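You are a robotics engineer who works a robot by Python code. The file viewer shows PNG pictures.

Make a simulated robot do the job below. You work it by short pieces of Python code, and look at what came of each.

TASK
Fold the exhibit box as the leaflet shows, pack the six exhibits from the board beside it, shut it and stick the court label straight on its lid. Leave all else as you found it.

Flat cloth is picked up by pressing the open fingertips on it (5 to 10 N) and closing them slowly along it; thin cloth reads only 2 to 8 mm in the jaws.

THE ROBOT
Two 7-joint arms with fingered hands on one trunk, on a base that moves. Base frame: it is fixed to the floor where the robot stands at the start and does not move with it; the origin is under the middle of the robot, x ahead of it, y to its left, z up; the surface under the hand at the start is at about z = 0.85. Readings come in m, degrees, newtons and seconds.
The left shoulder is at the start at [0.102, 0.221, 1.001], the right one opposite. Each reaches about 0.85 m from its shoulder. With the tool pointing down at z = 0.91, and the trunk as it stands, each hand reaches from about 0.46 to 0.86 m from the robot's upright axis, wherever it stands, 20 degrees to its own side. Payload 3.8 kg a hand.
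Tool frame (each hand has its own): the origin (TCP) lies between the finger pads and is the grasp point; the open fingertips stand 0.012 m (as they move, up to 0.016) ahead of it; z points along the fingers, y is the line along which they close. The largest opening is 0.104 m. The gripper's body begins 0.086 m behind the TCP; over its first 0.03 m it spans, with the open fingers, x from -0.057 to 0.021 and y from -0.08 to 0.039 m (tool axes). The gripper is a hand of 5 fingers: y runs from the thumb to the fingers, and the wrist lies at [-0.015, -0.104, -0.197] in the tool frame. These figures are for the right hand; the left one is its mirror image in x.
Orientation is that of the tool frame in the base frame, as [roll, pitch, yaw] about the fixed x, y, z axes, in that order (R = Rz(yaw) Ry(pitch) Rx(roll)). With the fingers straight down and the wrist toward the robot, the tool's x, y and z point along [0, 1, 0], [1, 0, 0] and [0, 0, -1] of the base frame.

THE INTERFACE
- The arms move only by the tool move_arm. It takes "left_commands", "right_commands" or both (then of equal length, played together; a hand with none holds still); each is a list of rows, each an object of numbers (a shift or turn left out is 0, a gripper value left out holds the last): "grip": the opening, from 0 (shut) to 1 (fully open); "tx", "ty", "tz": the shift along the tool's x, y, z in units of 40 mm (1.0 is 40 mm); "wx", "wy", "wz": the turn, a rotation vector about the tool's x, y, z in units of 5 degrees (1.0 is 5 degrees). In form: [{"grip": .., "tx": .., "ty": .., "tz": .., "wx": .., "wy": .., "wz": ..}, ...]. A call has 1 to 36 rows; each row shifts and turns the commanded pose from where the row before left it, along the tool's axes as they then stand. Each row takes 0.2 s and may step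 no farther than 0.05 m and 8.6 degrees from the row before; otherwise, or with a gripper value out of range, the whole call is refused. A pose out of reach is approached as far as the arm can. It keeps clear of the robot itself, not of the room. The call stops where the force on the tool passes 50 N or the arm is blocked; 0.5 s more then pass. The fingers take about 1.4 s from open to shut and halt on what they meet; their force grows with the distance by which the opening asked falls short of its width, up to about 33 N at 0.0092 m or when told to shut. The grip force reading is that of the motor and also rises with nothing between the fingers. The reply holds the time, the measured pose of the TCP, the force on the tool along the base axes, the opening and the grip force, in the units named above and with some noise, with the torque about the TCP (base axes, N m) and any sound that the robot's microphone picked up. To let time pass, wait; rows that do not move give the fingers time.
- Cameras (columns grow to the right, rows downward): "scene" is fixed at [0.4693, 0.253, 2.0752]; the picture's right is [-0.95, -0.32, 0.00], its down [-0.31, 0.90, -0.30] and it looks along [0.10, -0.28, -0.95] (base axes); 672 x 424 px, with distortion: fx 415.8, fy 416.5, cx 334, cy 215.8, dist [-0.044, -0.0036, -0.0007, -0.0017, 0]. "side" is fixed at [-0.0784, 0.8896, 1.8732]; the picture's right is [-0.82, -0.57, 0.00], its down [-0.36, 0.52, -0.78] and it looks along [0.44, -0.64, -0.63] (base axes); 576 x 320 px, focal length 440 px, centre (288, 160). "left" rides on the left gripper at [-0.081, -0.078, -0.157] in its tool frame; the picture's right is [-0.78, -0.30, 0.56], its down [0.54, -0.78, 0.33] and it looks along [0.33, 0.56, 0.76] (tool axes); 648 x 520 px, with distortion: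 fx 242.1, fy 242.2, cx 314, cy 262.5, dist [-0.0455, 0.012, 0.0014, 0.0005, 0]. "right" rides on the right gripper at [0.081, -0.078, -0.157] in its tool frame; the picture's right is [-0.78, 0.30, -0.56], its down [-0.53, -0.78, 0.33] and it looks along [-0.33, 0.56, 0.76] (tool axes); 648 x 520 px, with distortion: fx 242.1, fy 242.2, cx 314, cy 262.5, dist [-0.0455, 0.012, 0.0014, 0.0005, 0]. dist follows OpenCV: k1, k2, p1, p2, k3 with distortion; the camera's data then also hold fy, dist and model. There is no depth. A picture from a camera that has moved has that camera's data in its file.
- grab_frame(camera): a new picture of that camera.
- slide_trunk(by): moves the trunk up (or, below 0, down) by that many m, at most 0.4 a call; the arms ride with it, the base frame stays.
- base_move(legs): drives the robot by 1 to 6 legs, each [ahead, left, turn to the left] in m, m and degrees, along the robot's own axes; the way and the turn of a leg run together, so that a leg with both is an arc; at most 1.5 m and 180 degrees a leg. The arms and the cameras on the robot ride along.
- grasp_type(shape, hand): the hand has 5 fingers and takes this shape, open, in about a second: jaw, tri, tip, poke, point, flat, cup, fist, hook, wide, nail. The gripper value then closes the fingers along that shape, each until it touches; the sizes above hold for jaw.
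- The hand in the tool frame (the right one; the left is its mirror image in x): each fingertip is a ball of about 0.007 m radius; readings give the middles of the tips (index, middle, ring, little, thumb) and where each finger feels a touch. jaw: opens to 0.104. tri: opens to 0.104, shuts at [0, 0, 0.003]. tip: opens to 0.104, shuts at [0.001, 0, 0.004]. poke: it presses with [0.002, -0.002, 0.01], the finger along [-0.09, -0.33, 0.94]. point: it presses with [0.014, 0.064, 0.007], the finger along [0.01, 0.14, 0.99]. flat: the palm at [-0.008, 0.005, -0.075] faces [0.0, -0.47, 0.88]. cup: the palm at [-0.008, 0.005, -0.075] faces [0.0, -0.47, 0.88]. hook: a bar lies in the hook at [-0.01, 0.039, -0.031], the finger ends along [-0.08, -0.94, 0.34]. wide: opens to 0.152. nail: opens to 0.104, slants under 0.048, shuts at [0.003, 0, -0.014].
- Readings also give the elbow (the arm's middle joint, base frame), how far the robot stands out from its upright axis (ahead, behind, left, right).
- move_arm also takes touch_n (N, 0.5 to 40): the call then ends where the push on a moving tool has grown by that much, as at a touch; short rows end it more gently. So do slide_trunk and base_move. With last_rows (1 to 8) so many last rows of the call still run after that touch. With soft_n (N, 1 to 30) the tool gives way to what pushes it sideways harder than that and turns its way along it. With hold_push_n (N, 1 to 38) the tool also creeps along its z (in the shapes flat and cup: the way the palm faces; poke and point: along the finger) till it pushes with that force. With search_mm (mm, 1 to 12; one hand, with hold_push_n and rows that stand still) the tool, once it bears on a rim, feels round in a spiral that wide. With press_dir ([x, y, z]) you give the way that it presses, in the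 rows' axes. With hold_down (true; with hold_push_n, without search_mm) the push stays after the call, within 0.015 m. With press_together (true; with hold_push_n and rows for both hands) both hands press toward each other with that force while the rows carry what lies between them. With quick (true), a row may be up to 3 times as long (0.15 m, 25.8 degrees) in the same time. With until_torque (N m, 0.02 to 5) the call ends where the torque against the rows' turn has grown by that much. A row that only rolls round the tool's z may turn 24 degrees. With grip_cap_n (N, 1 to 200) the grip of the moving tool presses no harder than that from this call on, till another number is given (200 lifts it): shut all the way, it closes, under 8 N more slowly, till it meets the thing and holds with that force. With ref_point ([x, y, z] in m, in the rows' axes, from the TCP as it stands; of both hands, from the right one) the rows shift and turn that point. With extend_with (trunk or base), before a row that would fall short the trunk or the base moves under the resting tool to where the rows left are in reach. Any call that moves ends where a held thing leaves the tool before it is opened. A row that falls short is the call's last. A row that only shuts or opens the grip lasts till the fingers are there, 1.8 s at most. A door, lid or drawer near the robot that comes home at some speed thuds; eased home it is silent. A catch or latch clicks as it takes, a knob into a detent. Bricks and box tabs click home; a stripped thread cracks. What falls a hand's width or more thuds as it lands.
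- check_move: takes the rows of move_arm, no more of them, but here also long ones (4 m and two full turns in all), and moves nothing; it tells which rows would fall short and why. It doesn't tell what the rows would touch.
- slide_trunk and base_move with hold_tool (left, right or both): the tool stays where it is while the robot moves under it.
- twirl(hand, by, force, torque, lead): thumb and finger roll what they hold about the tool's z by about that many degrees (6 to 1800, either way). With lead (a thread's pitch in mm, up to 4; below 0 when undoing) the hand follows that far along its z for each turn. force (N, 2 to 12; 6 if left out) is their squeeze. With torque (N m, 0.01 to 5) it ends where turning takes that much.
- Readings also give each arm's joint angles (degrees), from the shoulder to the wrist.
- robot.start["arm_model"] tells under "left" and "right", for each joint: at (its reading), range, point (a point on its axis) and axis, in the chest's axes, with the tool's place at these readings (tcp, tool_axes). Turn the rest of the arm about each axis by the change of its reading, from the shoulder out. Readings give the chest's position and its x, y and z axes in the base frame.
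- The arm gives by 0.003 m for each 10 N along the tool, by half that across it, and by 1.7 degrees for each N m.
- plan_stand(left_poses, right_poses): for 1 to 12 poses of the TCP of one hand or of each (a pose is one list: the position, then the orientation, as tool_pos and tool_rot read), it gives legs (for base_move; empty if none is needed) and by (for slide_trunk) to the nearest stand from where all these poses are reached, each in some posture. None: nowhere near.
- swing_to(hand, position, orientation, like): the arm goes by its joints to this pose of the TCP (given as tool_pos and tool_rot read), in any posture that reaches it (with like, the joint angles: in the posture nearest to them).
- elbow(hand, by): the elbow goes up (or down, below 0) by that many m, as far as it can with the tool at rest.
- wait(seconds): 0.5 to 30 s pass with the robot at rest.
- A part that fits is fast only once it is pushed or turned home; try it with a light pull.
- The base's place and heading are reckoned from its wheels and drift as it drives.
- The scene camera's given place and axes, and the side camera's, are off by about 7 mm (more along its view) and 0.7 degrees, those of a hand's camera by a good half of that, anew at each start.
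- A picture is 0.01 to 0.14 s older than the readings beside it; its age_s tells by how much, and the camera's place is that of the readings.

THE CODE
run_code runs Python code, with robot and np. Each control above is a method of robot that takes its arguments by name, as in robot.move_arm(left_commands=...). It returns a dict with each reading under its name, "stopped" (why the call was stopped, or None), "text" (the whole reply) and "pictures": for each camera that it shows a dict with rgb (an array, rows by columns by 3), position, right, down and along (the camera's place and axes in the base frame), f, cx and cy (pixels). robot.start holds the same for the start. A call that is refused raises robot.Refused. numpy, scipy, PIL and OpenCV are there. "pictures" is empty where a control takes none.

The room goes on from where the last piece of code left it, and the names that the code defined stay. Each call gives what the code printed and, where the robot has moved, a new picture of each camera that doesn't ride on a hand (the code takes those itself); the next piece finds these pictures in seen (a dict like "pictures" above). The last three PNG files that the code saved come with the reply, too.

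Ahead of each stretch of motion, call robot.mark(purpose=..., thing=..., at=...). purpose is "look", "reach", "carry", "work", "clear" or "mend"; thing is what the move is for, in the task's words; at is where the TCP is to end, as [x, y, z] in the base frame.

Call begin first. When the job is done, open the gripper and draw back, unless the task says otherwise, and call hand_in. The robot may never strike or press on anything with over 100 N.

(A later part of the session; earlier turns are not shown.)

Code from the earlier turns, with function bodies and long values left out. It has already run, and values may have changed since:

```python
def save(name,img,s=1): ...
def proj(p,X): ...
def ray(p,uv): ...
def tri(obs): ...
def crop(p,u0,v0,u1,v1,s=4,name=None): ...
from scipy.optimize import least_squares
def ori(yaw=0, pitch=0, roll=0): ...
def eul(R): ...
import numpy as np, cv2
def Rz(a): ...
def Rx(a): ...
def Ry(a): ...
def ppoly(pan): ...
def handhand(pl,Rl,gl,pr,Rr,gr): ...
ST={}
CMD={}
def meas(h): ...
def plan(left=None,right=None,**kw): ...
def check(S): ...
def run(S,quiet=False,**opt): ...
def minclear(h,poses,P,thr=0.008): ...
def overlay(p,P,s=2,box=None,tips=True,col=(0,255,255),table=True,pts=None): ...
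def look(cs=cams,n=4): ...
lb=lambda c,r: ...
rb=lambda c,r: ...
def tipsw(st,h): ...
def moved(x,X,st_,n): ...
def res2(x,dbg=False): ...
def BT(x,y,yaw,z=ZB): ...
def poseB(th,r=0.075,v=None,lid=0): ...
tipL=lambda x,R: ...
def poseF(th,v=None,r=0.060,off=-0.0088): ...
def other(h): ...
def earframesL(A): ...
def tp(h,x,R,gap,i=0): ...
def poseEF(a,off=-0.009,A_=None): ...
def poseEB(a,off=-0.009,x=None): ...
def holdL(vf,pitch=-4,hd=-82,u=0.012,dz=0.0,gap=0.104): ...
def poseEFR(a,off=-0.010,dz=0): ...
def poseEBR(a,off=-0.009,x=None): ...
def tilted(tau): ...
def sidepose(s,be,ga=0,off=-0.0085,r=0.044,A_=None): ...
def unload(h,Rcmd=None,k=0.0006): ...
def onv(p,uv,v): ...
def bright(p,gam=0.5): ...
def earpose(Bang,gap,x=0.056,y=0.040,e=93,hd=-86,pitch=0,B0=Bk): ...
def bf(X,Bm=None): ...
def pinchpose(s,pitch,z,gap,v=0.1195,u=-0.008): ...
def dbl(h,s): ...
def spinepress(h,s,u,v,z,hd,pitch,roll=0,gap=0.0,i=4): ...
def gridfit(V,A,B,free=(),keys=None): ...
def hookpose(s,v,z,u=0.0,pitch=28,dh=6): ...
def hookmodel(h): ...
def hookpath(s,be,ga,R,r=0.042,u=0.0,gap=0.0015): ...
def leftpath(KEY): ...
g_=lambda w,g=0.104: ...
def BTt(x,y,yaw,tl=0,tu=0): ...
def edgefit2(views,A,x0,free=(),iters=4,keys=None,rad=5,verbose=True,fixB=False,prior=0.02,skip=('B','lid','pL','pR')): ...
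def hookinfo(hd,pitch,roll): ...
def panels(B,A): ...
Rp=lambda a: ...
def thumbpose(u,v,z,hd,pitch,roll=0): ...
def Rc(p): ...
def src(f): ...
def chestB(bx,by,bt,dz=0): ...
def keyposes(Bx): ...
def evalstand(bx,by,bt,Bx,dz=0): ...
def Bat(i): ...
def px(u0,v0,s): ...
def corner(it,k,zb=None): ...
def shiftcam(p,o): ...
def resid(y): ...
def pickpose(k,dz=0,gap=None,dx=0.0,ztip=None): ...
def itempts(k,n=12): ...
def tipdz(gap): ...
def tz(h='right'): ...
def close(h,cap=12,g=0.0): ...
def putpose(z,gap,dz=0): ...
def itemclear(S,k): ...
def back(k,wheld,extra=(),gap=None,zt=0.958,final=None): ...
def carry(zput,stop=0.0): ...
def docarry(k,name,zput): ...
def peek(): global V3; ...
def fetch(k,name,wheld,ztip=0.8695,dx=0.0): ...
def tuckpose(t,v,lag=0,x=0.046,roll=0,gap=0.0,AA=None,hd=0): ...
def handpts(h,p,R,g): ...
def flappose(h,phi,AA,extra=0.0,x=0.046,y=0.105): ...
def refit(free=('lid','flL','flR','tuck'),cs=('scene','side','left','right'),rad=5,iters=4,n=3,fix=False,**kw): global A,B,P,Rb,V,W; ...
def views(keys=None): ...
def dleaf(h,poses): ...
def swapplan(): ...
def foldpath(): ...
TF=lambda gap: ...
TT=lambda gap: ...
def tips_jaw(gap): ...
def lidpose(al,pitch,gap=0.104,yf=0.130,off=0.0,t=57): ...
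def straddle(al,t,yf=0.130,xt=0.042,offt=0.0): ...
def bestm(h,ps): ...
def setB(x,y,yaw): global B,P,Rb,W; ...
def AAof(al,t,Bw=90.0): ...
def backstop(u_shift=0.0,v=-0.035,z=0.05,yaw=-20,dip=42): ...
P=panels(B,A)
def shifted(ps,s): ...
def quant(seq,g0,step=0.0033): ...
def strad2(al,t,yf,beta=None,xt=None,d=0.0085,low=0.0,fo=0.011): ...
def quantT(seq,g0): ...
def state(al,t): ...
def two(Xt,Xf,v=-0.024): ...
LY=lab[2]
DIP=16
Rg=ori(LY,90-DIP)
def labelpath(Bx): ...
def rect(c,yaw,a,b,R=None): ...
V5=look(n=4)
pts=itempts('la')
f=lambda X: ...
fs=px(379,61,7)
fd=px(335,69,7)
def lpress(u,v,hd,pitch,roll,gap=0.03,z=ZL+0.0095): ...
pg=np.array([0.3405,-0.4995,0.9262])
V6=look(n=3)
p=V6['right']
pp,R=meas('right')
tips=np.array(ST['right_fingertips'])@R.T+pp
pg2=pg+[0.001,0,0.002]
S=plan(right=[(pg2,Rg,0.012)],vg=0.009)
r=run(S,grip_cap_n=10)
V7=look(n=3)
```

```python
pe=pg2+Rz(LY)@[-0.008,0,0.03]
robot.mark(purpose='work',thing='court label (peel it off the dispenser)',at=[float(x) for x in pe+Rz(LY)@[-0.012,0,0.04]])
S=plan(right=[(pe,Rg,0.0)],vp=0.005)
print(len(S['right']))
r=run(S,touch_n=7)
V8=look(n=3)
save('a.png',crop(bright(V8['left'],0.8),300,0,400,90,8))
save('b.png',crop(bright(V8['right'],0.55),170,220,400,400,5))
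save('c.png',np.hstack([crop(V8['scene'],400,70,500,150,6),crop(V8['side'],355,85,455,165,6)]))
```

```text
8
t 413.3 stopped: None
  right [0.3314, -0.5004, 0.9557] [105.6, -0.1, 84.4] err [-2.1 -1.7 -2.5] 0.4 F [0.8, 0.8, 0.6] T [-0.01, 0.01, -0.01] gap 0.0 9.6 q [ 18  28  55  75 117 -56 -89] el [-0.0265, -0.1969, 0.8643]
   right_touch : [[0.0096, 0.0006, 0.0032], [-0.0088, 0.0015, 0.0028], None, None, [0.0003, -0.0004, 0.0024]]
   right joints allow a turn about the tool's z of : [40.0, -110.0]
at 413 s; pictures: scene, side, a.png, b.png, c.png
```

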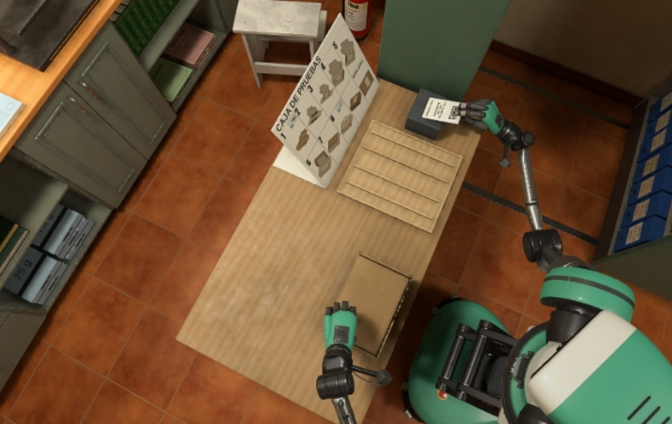

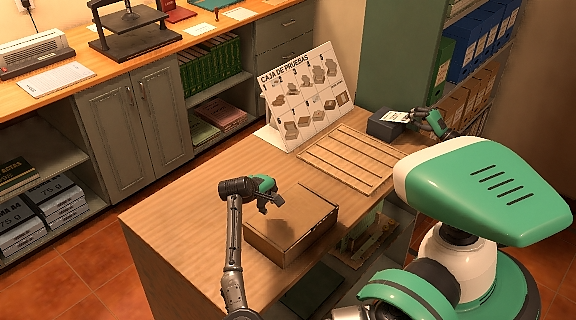

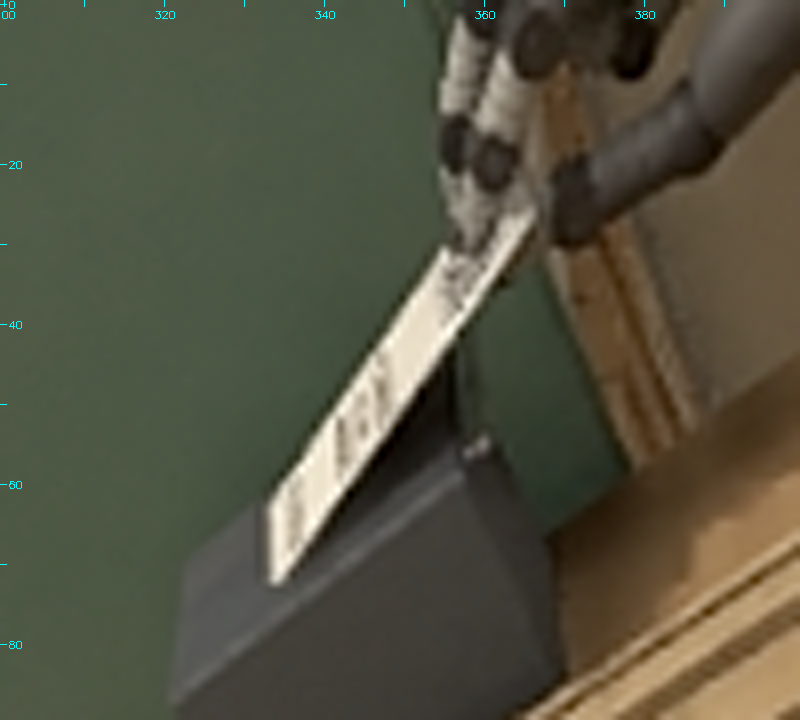

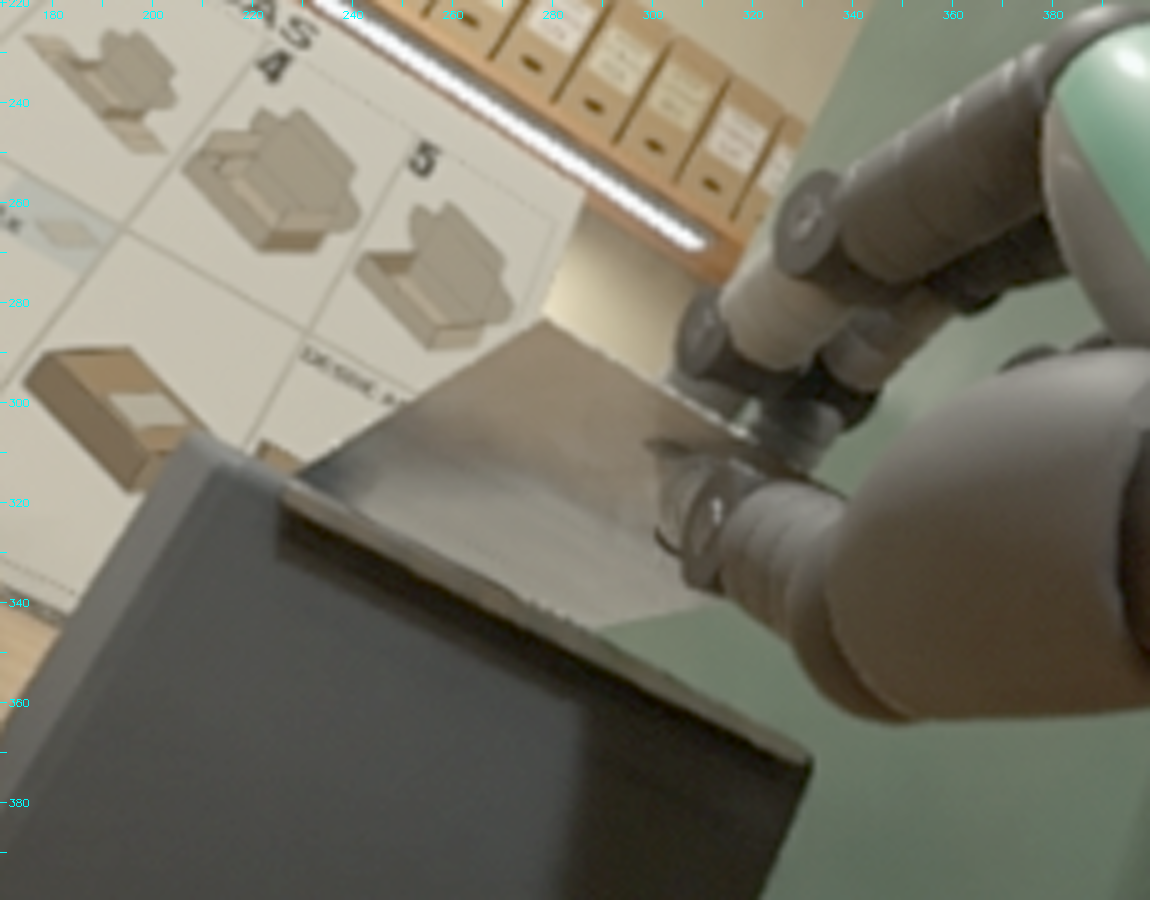

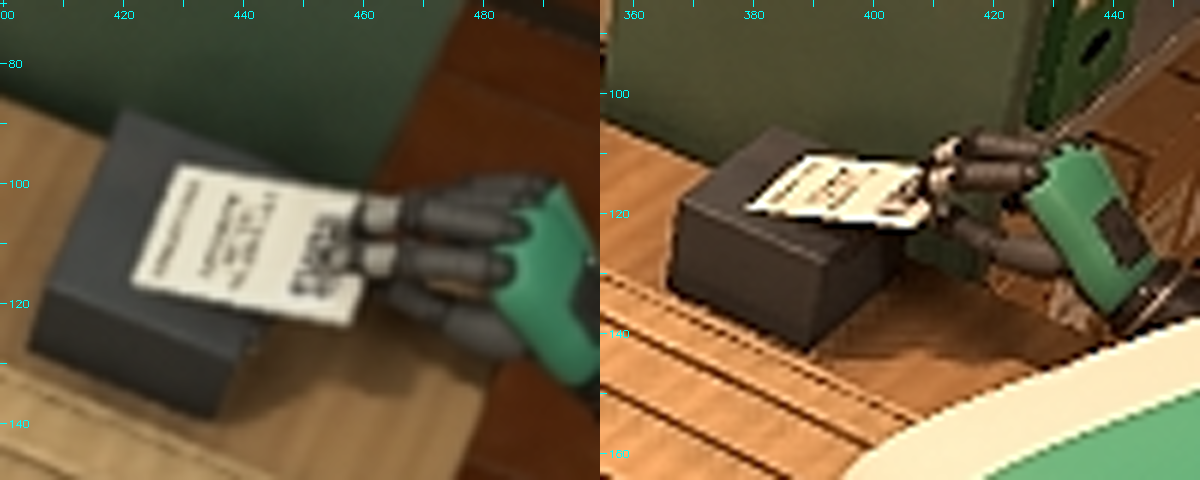

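```python
p=V8['left']
Q={k:P[k] for k in ('lid',)}
print(np.round([bf(x) for x in ppoly(P['lid'])],4))
ims=[crop(p,290,370,340,420,10),crop(p,485,370,535,420,10),crop(p,305,185,355,235,10),crop(p,415,140,465,190,10)]
save('a.png',np.vstack([np.hstack(ims[2:]),np.hstack(ims[:2])]))
save('b.png',overlay(p,Q,3,(280,130,560,440),table=False))
save('c.png',np.hstack([overlay(V8['scene'],Q,6,(310,240,420,370),table=False),overlay(V8['side'],Q,6,(235,160,345,290),table=False)]))
```

```text
[[ 0.0795 -0.111   0.074 ]
 [-0.0724 -0.111   0.0687]
 [-0.0724  0.111   0.0687]
 [ 0.0795  0.111   0.074 ]]
at 413 s; pictures: a.png, b.png, c.png
```

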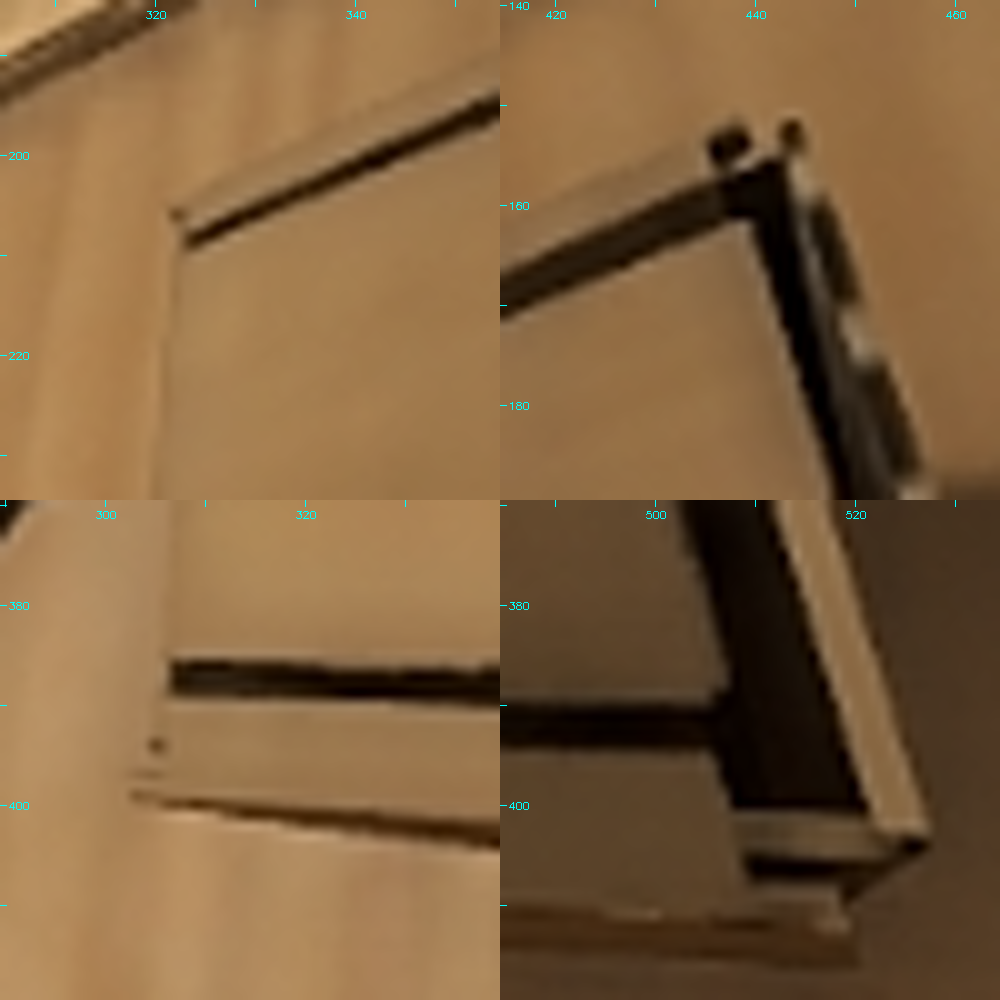

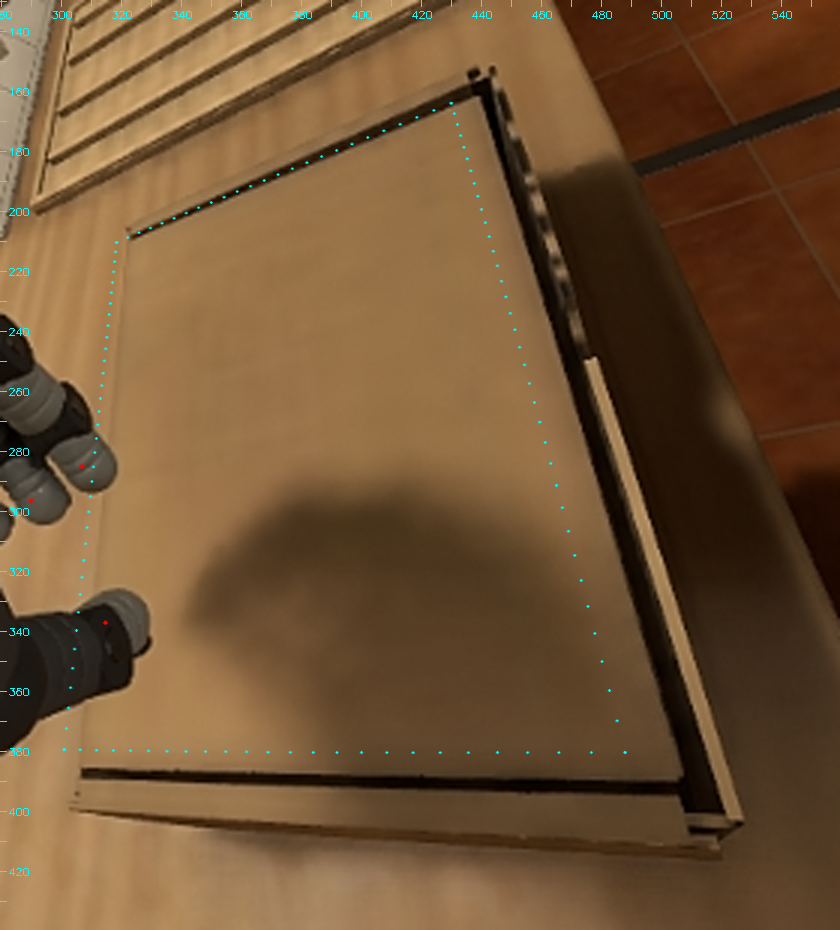

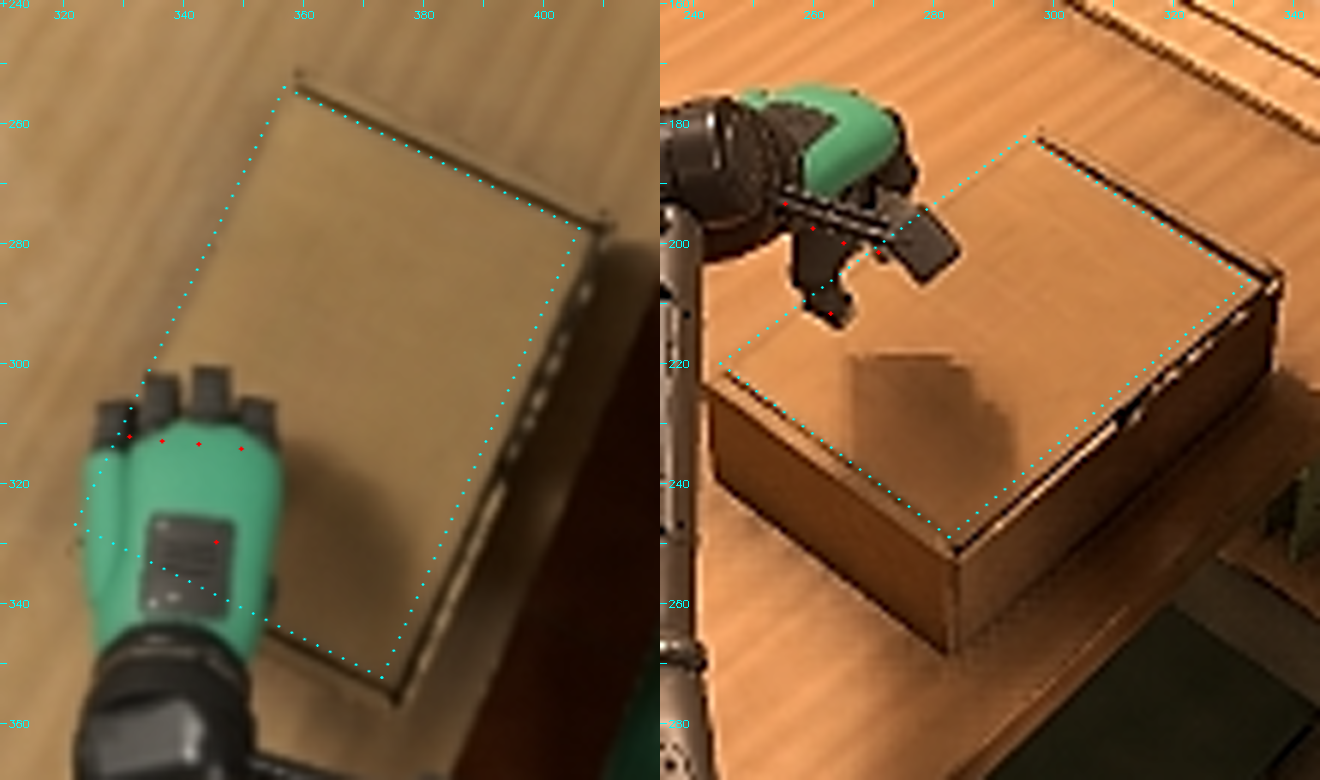

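```python
fs2=px(310,240,6); fd2=px(235,160,6)
obsL={'BR':[(V8['left'],(323.3,209.5)),(V8['scene'],fs2(295,92)),(V8['side'],fd2(377,143))],
'FR':[(V8['left'],(439.7,161.3)),(V8['scene'],fs2(590,235)),(V8['side'],fd2(602,285))],
'FL':[(V8['left'],(506.5,389.8)),(V8['scene'],fs2(390,688)),(V8['side'],fd2(295,546))],
'BL':[(V8['left'],(306.7,385.5)),(V8['side'],fd2(65,370))]}
for k,o in obsL.items():
    X,e=tri(o); print(k,np.round(X,4),np.round(bf(X),4),e)
def lidc(x):
    # x,y,yaw,zback,zfront,len
    R=Rz(x[2]); c=np.array([x[0],x[1],0]); L=x[5]/2; w=0.111
    return {'BR':c+R@[L,-w,x[3]],'FR':c+R@[-L,-w,x[4]],'FL':c+R@[-L,w,x[4]],'BL':c+R@[L,w,x[3]]}
def fitlid(obs,x0,wt=None):
    def f(x):
        C=lidc(x); return np.concatenate([(proj(p,C[k])-np.array(uv)) for k,o in obs.items() for p,uv in o]+[[(x[5]-0.154)*500]])
    s=least_squares(f,x0,x_scale=[.001,.001,.5,.001,.001,.001]); return s.x,np.round(s.fun,1)
x0=[0.428,0.133,-7.5,0.927,0.923,0.154]
print(fitlid(obsL,x0))
print(fitlid({k:o[:1] for k,o in obsL.items()},x0))
print(fitlid({k:o[1:] for k,o in obsL.items()},x0))
```

```text
BR [0.4888 0.011  0.9225] [ 0.0736 -0.1126  0.0708] [array([-0.2, -0.2]), array([ 0.3, -0.2]), array([-0.3,  0.2])]
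FR [0.3366 0.0328 0.9199] [-0.0801 -0.1108  0.0682] [array([-2.5, -0.2]), array([0.7, 0.1]), array([-0.2,  0.6])]
FL [0.367  0.2563 0.9221] [-0.0792  0.1148  0.0704] [array([-4.5, -3.3]), array([0.4, 0.8]), array([-0.1,  0.2])]
BL [0.5139 0.2388 0.9317] [0.0688 0.1166 0.08  ] [array([-1.5, -0.3]), array([0.2, 0.4])]
(array([ 0.42600583,  0.13777881, -7.76515275,  0.92669413,  0.92307063,
        0.15262355]), array([-0.4,  0.3,  0.4,  1.9, -0.9,  0.6, -0.5, -0.2,  0.8,  1.9, -0.6,
        1. , -0.3, -0.7,  0.8,  1.6, -0. ,  0.7, -0.5, -0.9, -0.1,  0.9,
       -0.7]))
(array([ 0.4258118 ,  0.13817441, -7.8244933 ,  0.92636022,  0.92295708,
        0.15257458]), array([-0.1,  0.5, -0. , -0. ,  0.2,  0.1, -0.2, -0.5, -0.7]))
(array([ 0.42879685,  0.13279585, -8.10853395,  0.92364756,  0.92098699,
        0.15365653]), array([ 0.1,  0.1, -0.6,  0.1,  0.5,  0.4, -0.4,  0.4,  0.2, -0.5,  0.1,
       -0.4,  0.2, -0.1, -0.2]))
at 413 s; pictures: none, as the robot has not moved
```

```python
LC=np.array([0.4268,0.136]); LYAW=-7.85
setB(LC[0]-0.0035,LC[1]+0.0005,LYAW)
def lidz(u): return 0.9252+0.0017*u/0.076   # u from lid centre
RL=Rz(LYAW)
def WL(u,v,dz=0): return np.r_[LC,0]+RL@[u,v,0]+[0,0,lidz(u)+dz]
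Rpl=RL@ori(0,90-DIP)
LEN=0.1152; D0=0.0125  # TCP from near edge
ppl=WL(LEN/2,-0.02)-Rpl@[0,0,LEN-D0]
print(ppl)
hov=ppl+[0,0,0.022]
wps=[(pe+Rz(LY)@[-0.008,0.012,0.04],Rg,0.0),(np.array([0.37,-0.25,1.02]),ori(-5,73),0),(ppl+[0.0,-0.06,0.05],Rpl,0),(hov,Rpl,0)]
S=plan(right=wps,vp=0.035)
print(len(S['right']))
check(S)
S2=plan(right=wps+[(ppl,Rpl,0),(ppl+RL@[-0.04,0,0.005],Rpl,0)],vp=0.035)
check(S2)
print(min(handhand(*CMD['left'],*s) for s in S['right']))
print(minclear('right',S2['right'],P,0.02))
```

```text
[0.38333217 0.12180381 0.95479638]
21
check 21 rows: every row is in reach
right fingertips at the last pose, as now bent (base frame): [[0.39, 0.129, 0.981], [0.387, 0.111, 0.981], [0.316, 0.105, 0.989], [0.309, 0.094, 0.99], [0.384, 0.121, 0.971]]
check 23 rows: every row is in reach
right fingertips at the last pose, as now bent (base frame): [[0.35, 0.135, 0.964], [0.348, 0.117, 0.964], [0.277, 0.111, 0.972], [0.269, 0.1, 0.973], [0.344, 0.126, 0.954]]
(78.1, 'index_tip', 'index_tip')
[(12.6, 20, 'F', 'thumb'), (16.5, 20, 'lid', 'thumb_tip'), (17.5, 20, 'lid', 'thumb'), (17.8, 20, 'tuck', 'thumb')]
at 413 s; pictures: scene, side
```

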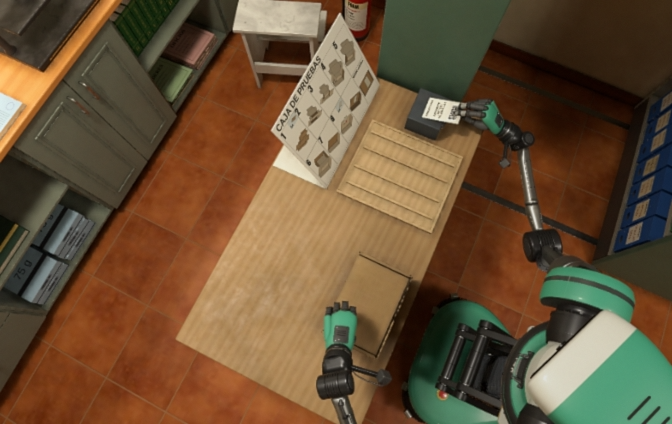

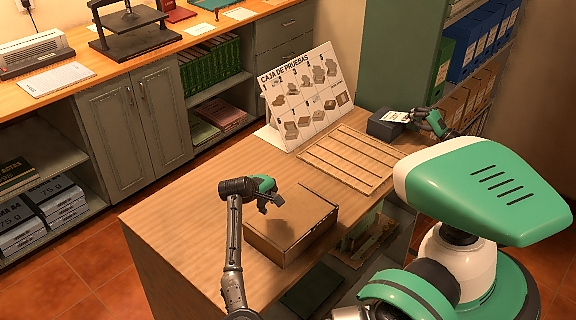

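```python
robot.mark(purpose='carry',thing='court label',at=[float(x) for x in ppl])
wps=[(pe+Rz(LY)@[-0.006,0.008,0.04],Rg,0.0),(np.array([0.365,-0.28,1.03]),ori(-6,73),0),(ppl+[0.0,-0.17,0.07],Rpl,0)]
S=plan(right=wps,vp=0.032)
check(S)
r=run(S)
V9=look(n=3)
save('a.png',bright(V9['left'],0.8)['rgb'],1.6)
save('b.png',crop(bright(V9['right'],0.55),150,220,400,420,4))
```

```text
check 17 rows: every row is in reach
right fingertips at the last pose, as now bent (base frame): [[0.389, -0.041, 1.029], [0.387, -0.059, 1.029], [0.316, -0.065, 1.037], [0.308, -0.076, 1.037], [0.383, -0.049, 1.019]]
t 417.9 stopped: None
  right [0.3826, -0.0488, 1.024] [106.0, -0.3, 81.9] err [-0.7 -0.6 -0.8] 0.4 F [1.3, 0.1, -1.0] T [0.01, 0.01, 0.03] gap 0.0 10.2 q [  -2   36  -16  143  118   40 -102] el [-0.0997, -0.1948, 0.8646]
   right_touch : [[0.0089, 0.0004, 0.0028], [-0.0094, 0.0008, 0.0023], None, None, [-0.0001, -0.0005, 0.0031]]
   right joints allow a turn about the tool's z of : [70.0, -10.0]
at 418 s; pictures: scene, side, a.png, b.png
```

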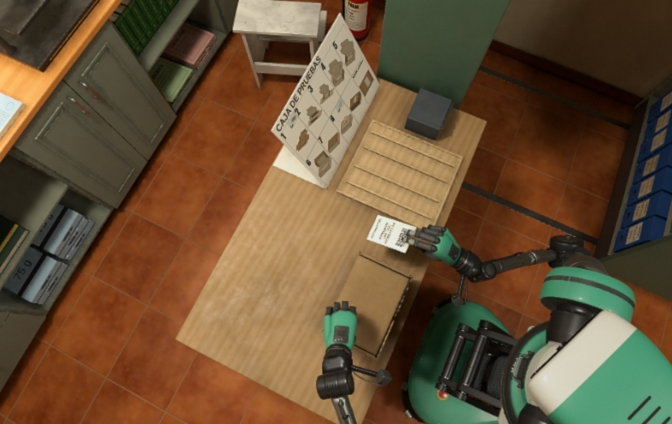

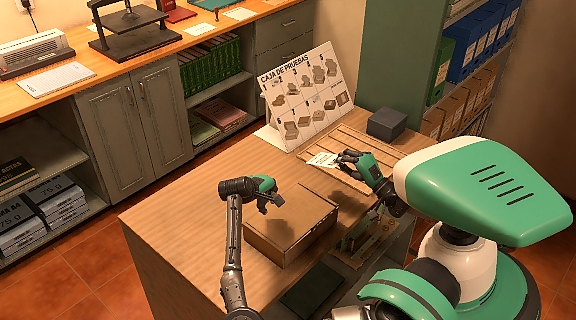

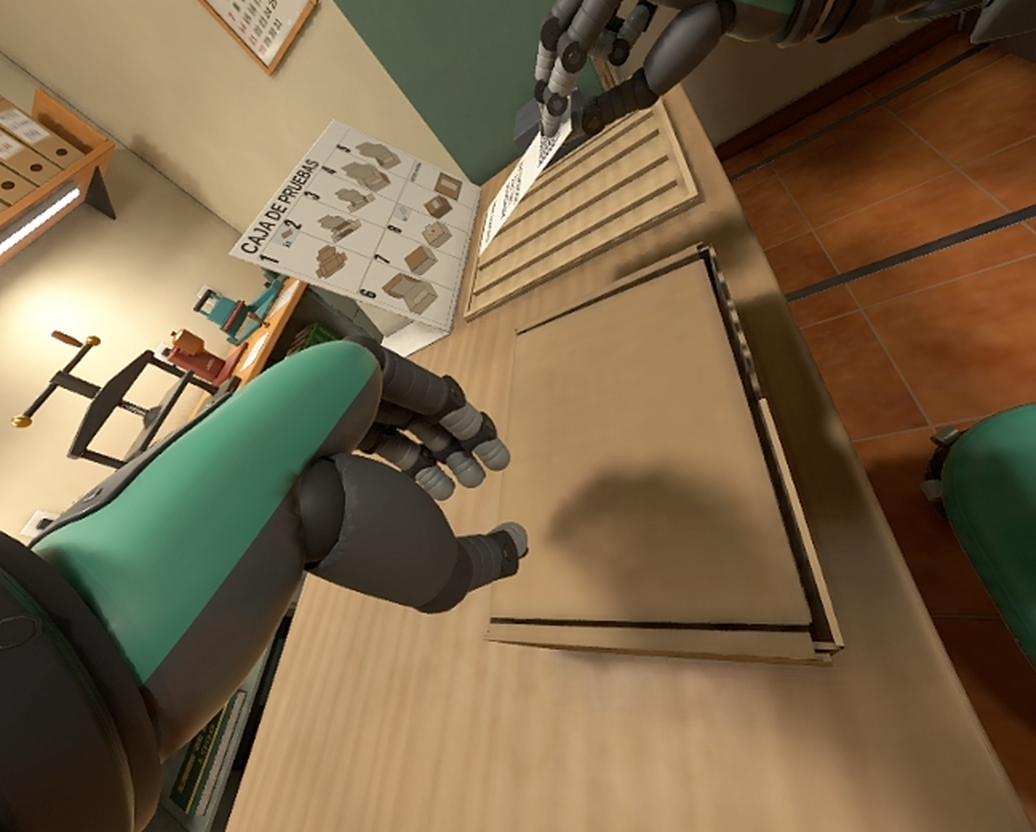

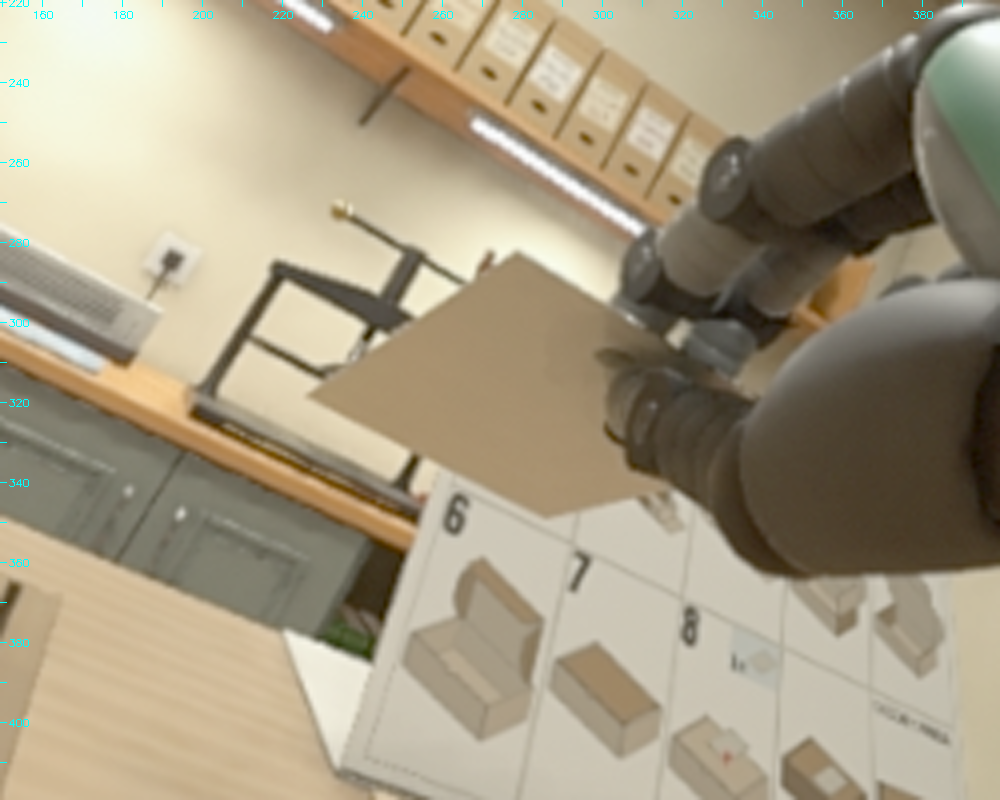

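```python
save('a.png',np.hstack([crop(V9['scene'],355,200,435,270,8),crop(V9['side'],290,130,370,200,8)]))
save('b.png',crop(V9['left'],285,50,385,170,8))
save('c.png',crop(bright(V9['right'],0.7),300,380,420,480,9))
```

```text
at 418 s; pictures: a.png, b.png, c.png
```

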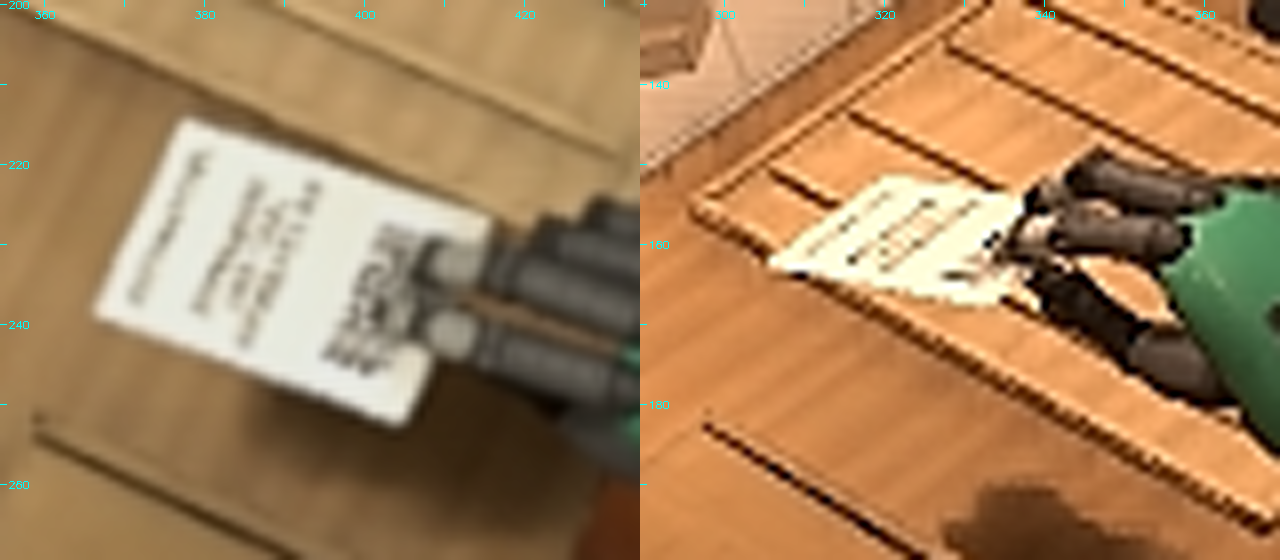

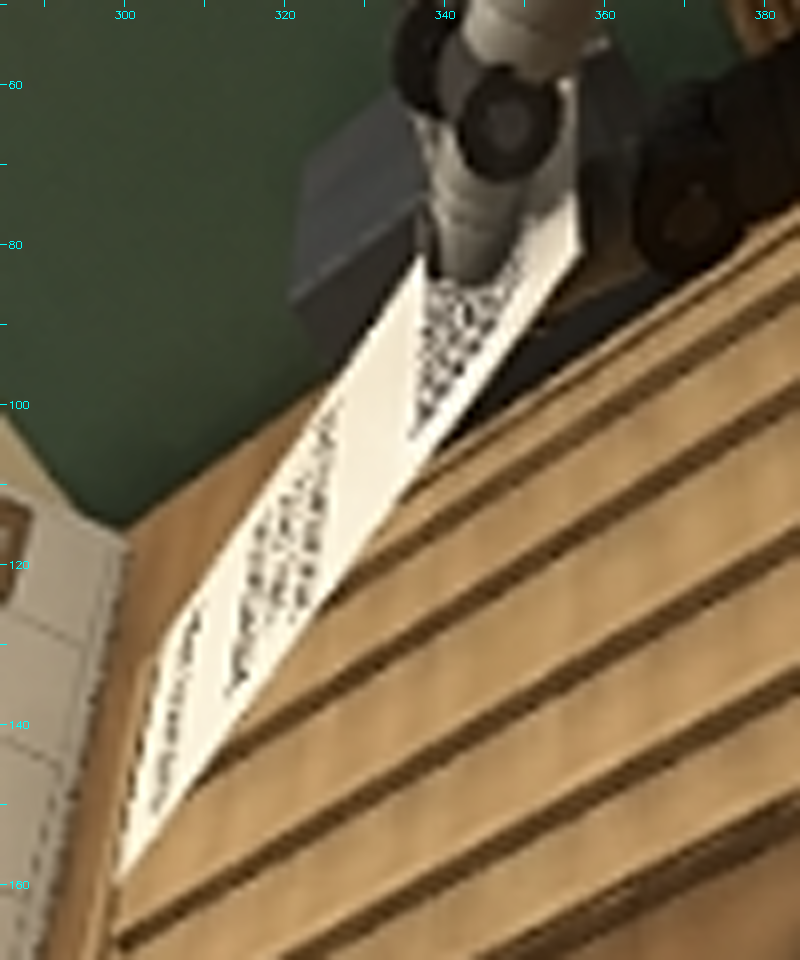

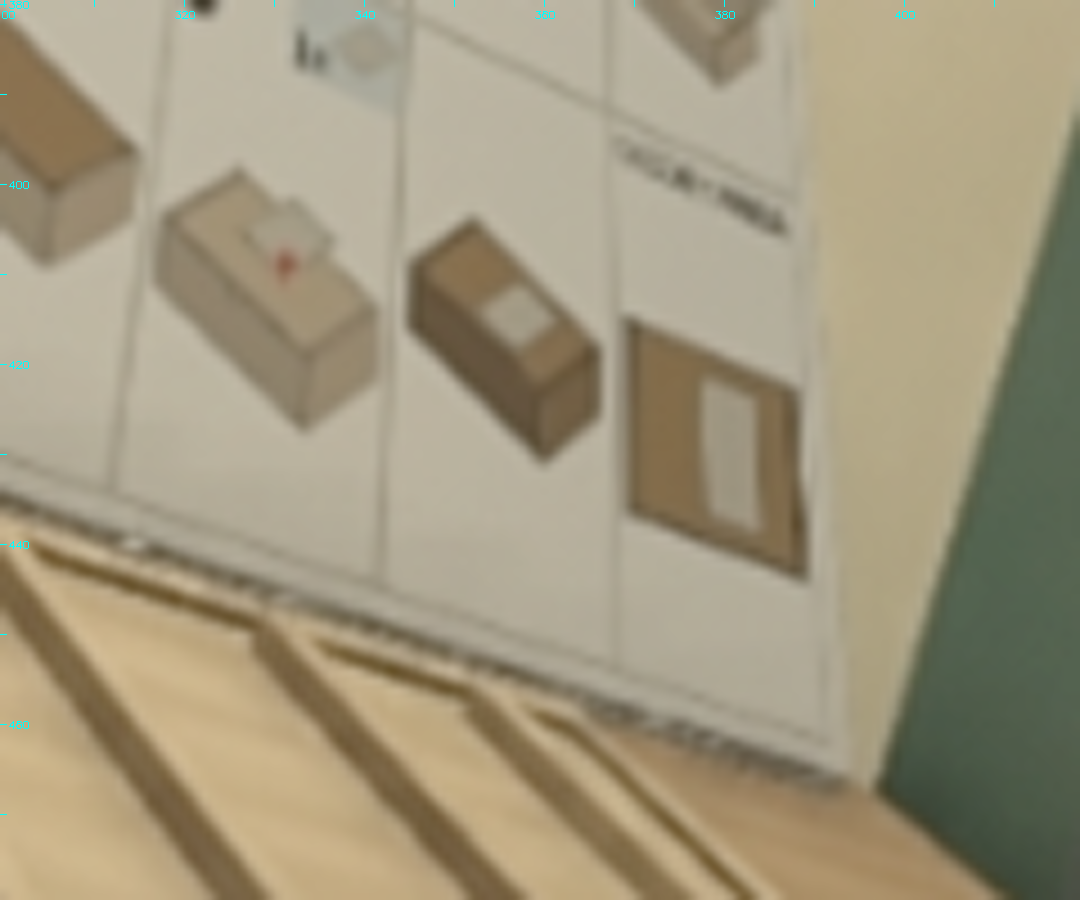

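```python
a=px(355,200,8); b=px(290,130,8); c=px(285,50,8); d=px(150,220,4)
obsA={'BR':[('scene',a(182,115)),('side',b(243,175)),('left',c(165,637)),('right',d(547,518))],
'BL':[('scene',a(91,313)),('side',b(125,266)),('left',c(118,885)),('right',d(308,397))],
'FL':[('scene',a(405,430)),('side',b(353,305)),('left',c(582,254)),('right',d(518,252))],
'FR':[('scene',a(495,219)),('left',c(575,75))]}
WID=0.0768
def labc(x):
    R=Rz(x[3])@Ry(x[4])@Rx(x[5]); c=np.array(x[:3]); L=LEN/2; w=WID/2
    return {'BR':c+R@[L,-w,0],'FR':c+R@[-L,-w,0],'FL':c+R@[-L,w,0],'BL':c+R@[L,w,0]},R
def fitlab(obs,Vv,x0,cs):
    def f(x):
        C=labc(x)[0]; return np.concatenate([(proj(Vv[p],C[k])-np.array(uv)) for k,o in obs.items() for p,uv in o if p in cs])
    s=least_squares(f,x0,x_scale=[.001,.001,.001,.5,.5,.5]); return s.x,np.round(s.fun,1)
pr,Rr=meas('right')
x0=np.r_[pr+Rr@[0,0,0.045],-8,17,0]
for cs in (('scene','side','left','right'),('scene','side'),('left',),('right',),('left','right')):
    x,e=fitlab(obsA,V9,x0,cs); print(cs,np.round(x,4),'in tool',np.round(Rr.T@(x[:3]-pr),4),np.abs(e).max())
print(eul(Rr))
```

```text
('scene', 'side', 'left', 'right') [ 0.4239 -0.0528  1.006  -7.2202 18.9512  1.0366] in tool [ 0.0018 -0.0059  0.0448] 2.6
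('scene', 'side') [ 0.4238 -0.0535  1.0098 -7.0458 19.6415 -0.3029] in tool [ 0.0011 -0.0022  0.0437] 0.6
('left',) [ 0.4248 -0.0642  1.0021 -5.9623 18.5558  1.6553] in tool [-0.0094 -0.0089  0.0482] 1.4
('right',) [ 0.4328 -0.0559  1.0069 -7.3277 20.4727  0.1476] in tool [-0.0001 -0.0025  0.0534] 0.0
('left', 'right') [ 0.4236 -0.0523  1.0059 -7.2269 18.9486  1.0881] in tool [ 0.0023 -0.0061  0.0445] 2.6
[np.float64(106.0), np.float64(-0.3), np.float64(81.9)]
at 418 s; pictures: none, as the robot has not moved
```

```python
FE=np.array([0.002,-0.0065,0.102])   # far edge's middle in the tool frame
Rpl=Rz(LYAW-0.65)@ori(0,90-DIP)
ppl=WL(LEN/2,-0.02)-Rpl@FE
print(ppl)
hov=ppl+[0,0,0.012]
S=plan(right=[(ppl+[0,-0.05,0.035],Rpl,0),(hov,Rpl,0)],vp=0.028)
check(S)
pfin=ppl+[-0.003,0,-0.012]
S2=plan(right=[(ppl+[0,-0.05,0.035],Rpl,0),(hov,Rpl,0),(pfin,Rpl,0),(pfin+RL@[-0.045,0,0.0],Rpl,0)],vp=0.02)
check(S2)
print(minclear('right',[(pfin,Rpl,0.0)],P,0.03))
```

```text
[0.38563326 0.12057007 0.96085163]
check 8 rows: every row is in reach
right fingertips at the last pose, as now bent (base frame): [[0.392, 0.128, 0.976], [0.389, 0.11, 0.977], [0.319, 0.104, 0.986], [0.311, 0.093, 0.986], [0.386, 0.119, 0.967]]
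check 14 rows: every row is in reach
right fingertips at the last pose, as now bent (base frame): [[0.345, 0.134, 0.952], [0.341, 0.116, 0.953], [0.272, 0.111, 0.962], [0.264, 0.1, 0.962], [0.339, 0.126, 0.943]]
[(6.9, 0, 'F', 'thumb'), (10.2, 0, 'lid', 'thumb_tip'), (11.2, 0, 'lid', 'thumb'), (11.8, 0, 'tuck', 'thumb'), (24.7, 0, 'lid', 'index_tip'), (24.7, 0, 'lid', 'middle_tip'), (26.9, 0, 'lid', 'ring_tip'), (29.5, 0, 'lid', 'index'), (30.0, 0, 'lid', 'middle')]
at 418 s; pictures: scene, side
```

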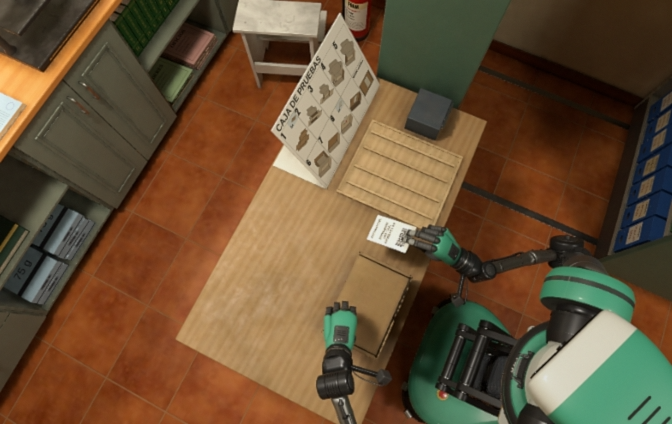

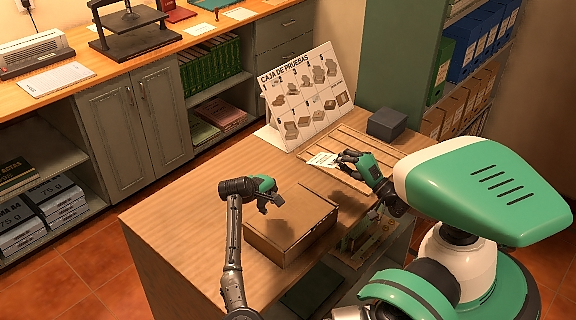

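```python
r=run(S)
V10=look(n=4)
pr,Rr=meas('right')
ims=[]
tgt=[WL(su*LEN/2,-0.02+sv*WID/2) for su in(1,-1) for sv in(1,-1)]
save('a.png',overlay(V10['left'],{},3.5,(280,130,540,420),table=False,tips=False,pts=tgt))
save('b.png',np.hstack([overlay(V10['scene'],{},7,(320,240,420,370),table=False,tips=False,pts=tgt),overlay(V10['side'],{},7,(240,160,345,290),table=False,tips=False,pts=tgt)]))
save('c.png',overlay(bright(V10['right'],0.7),{},4,(100,220,400,440),table=False,tips=False,pts=tgt))
```

```text
t 419.9 stopped: None
  right [0.3856, 0.1212, 0.9717] [105.9, -0.3, 81.4] err [-0.   0.6 -1.2] 0.3 F [1.1, -0.5, -0.4] T [0.03, 0.02, 0.03] gap 0.0 9.8 q [   8   13  -48  126   90   50 -104] el [-0.0505, -0.0794, 0.8182]
   right_touch : [[0.0091, -0.0003, 0.003], [-0.009, 0.0011, 0.0021], None, None, [0.0005, 0.0, 0.003]]
   right joints allow a turn about the tool's z of : [40.0, -70.0]
at 420 s; pictures: scene, side, a.png, b.png, c.png
```

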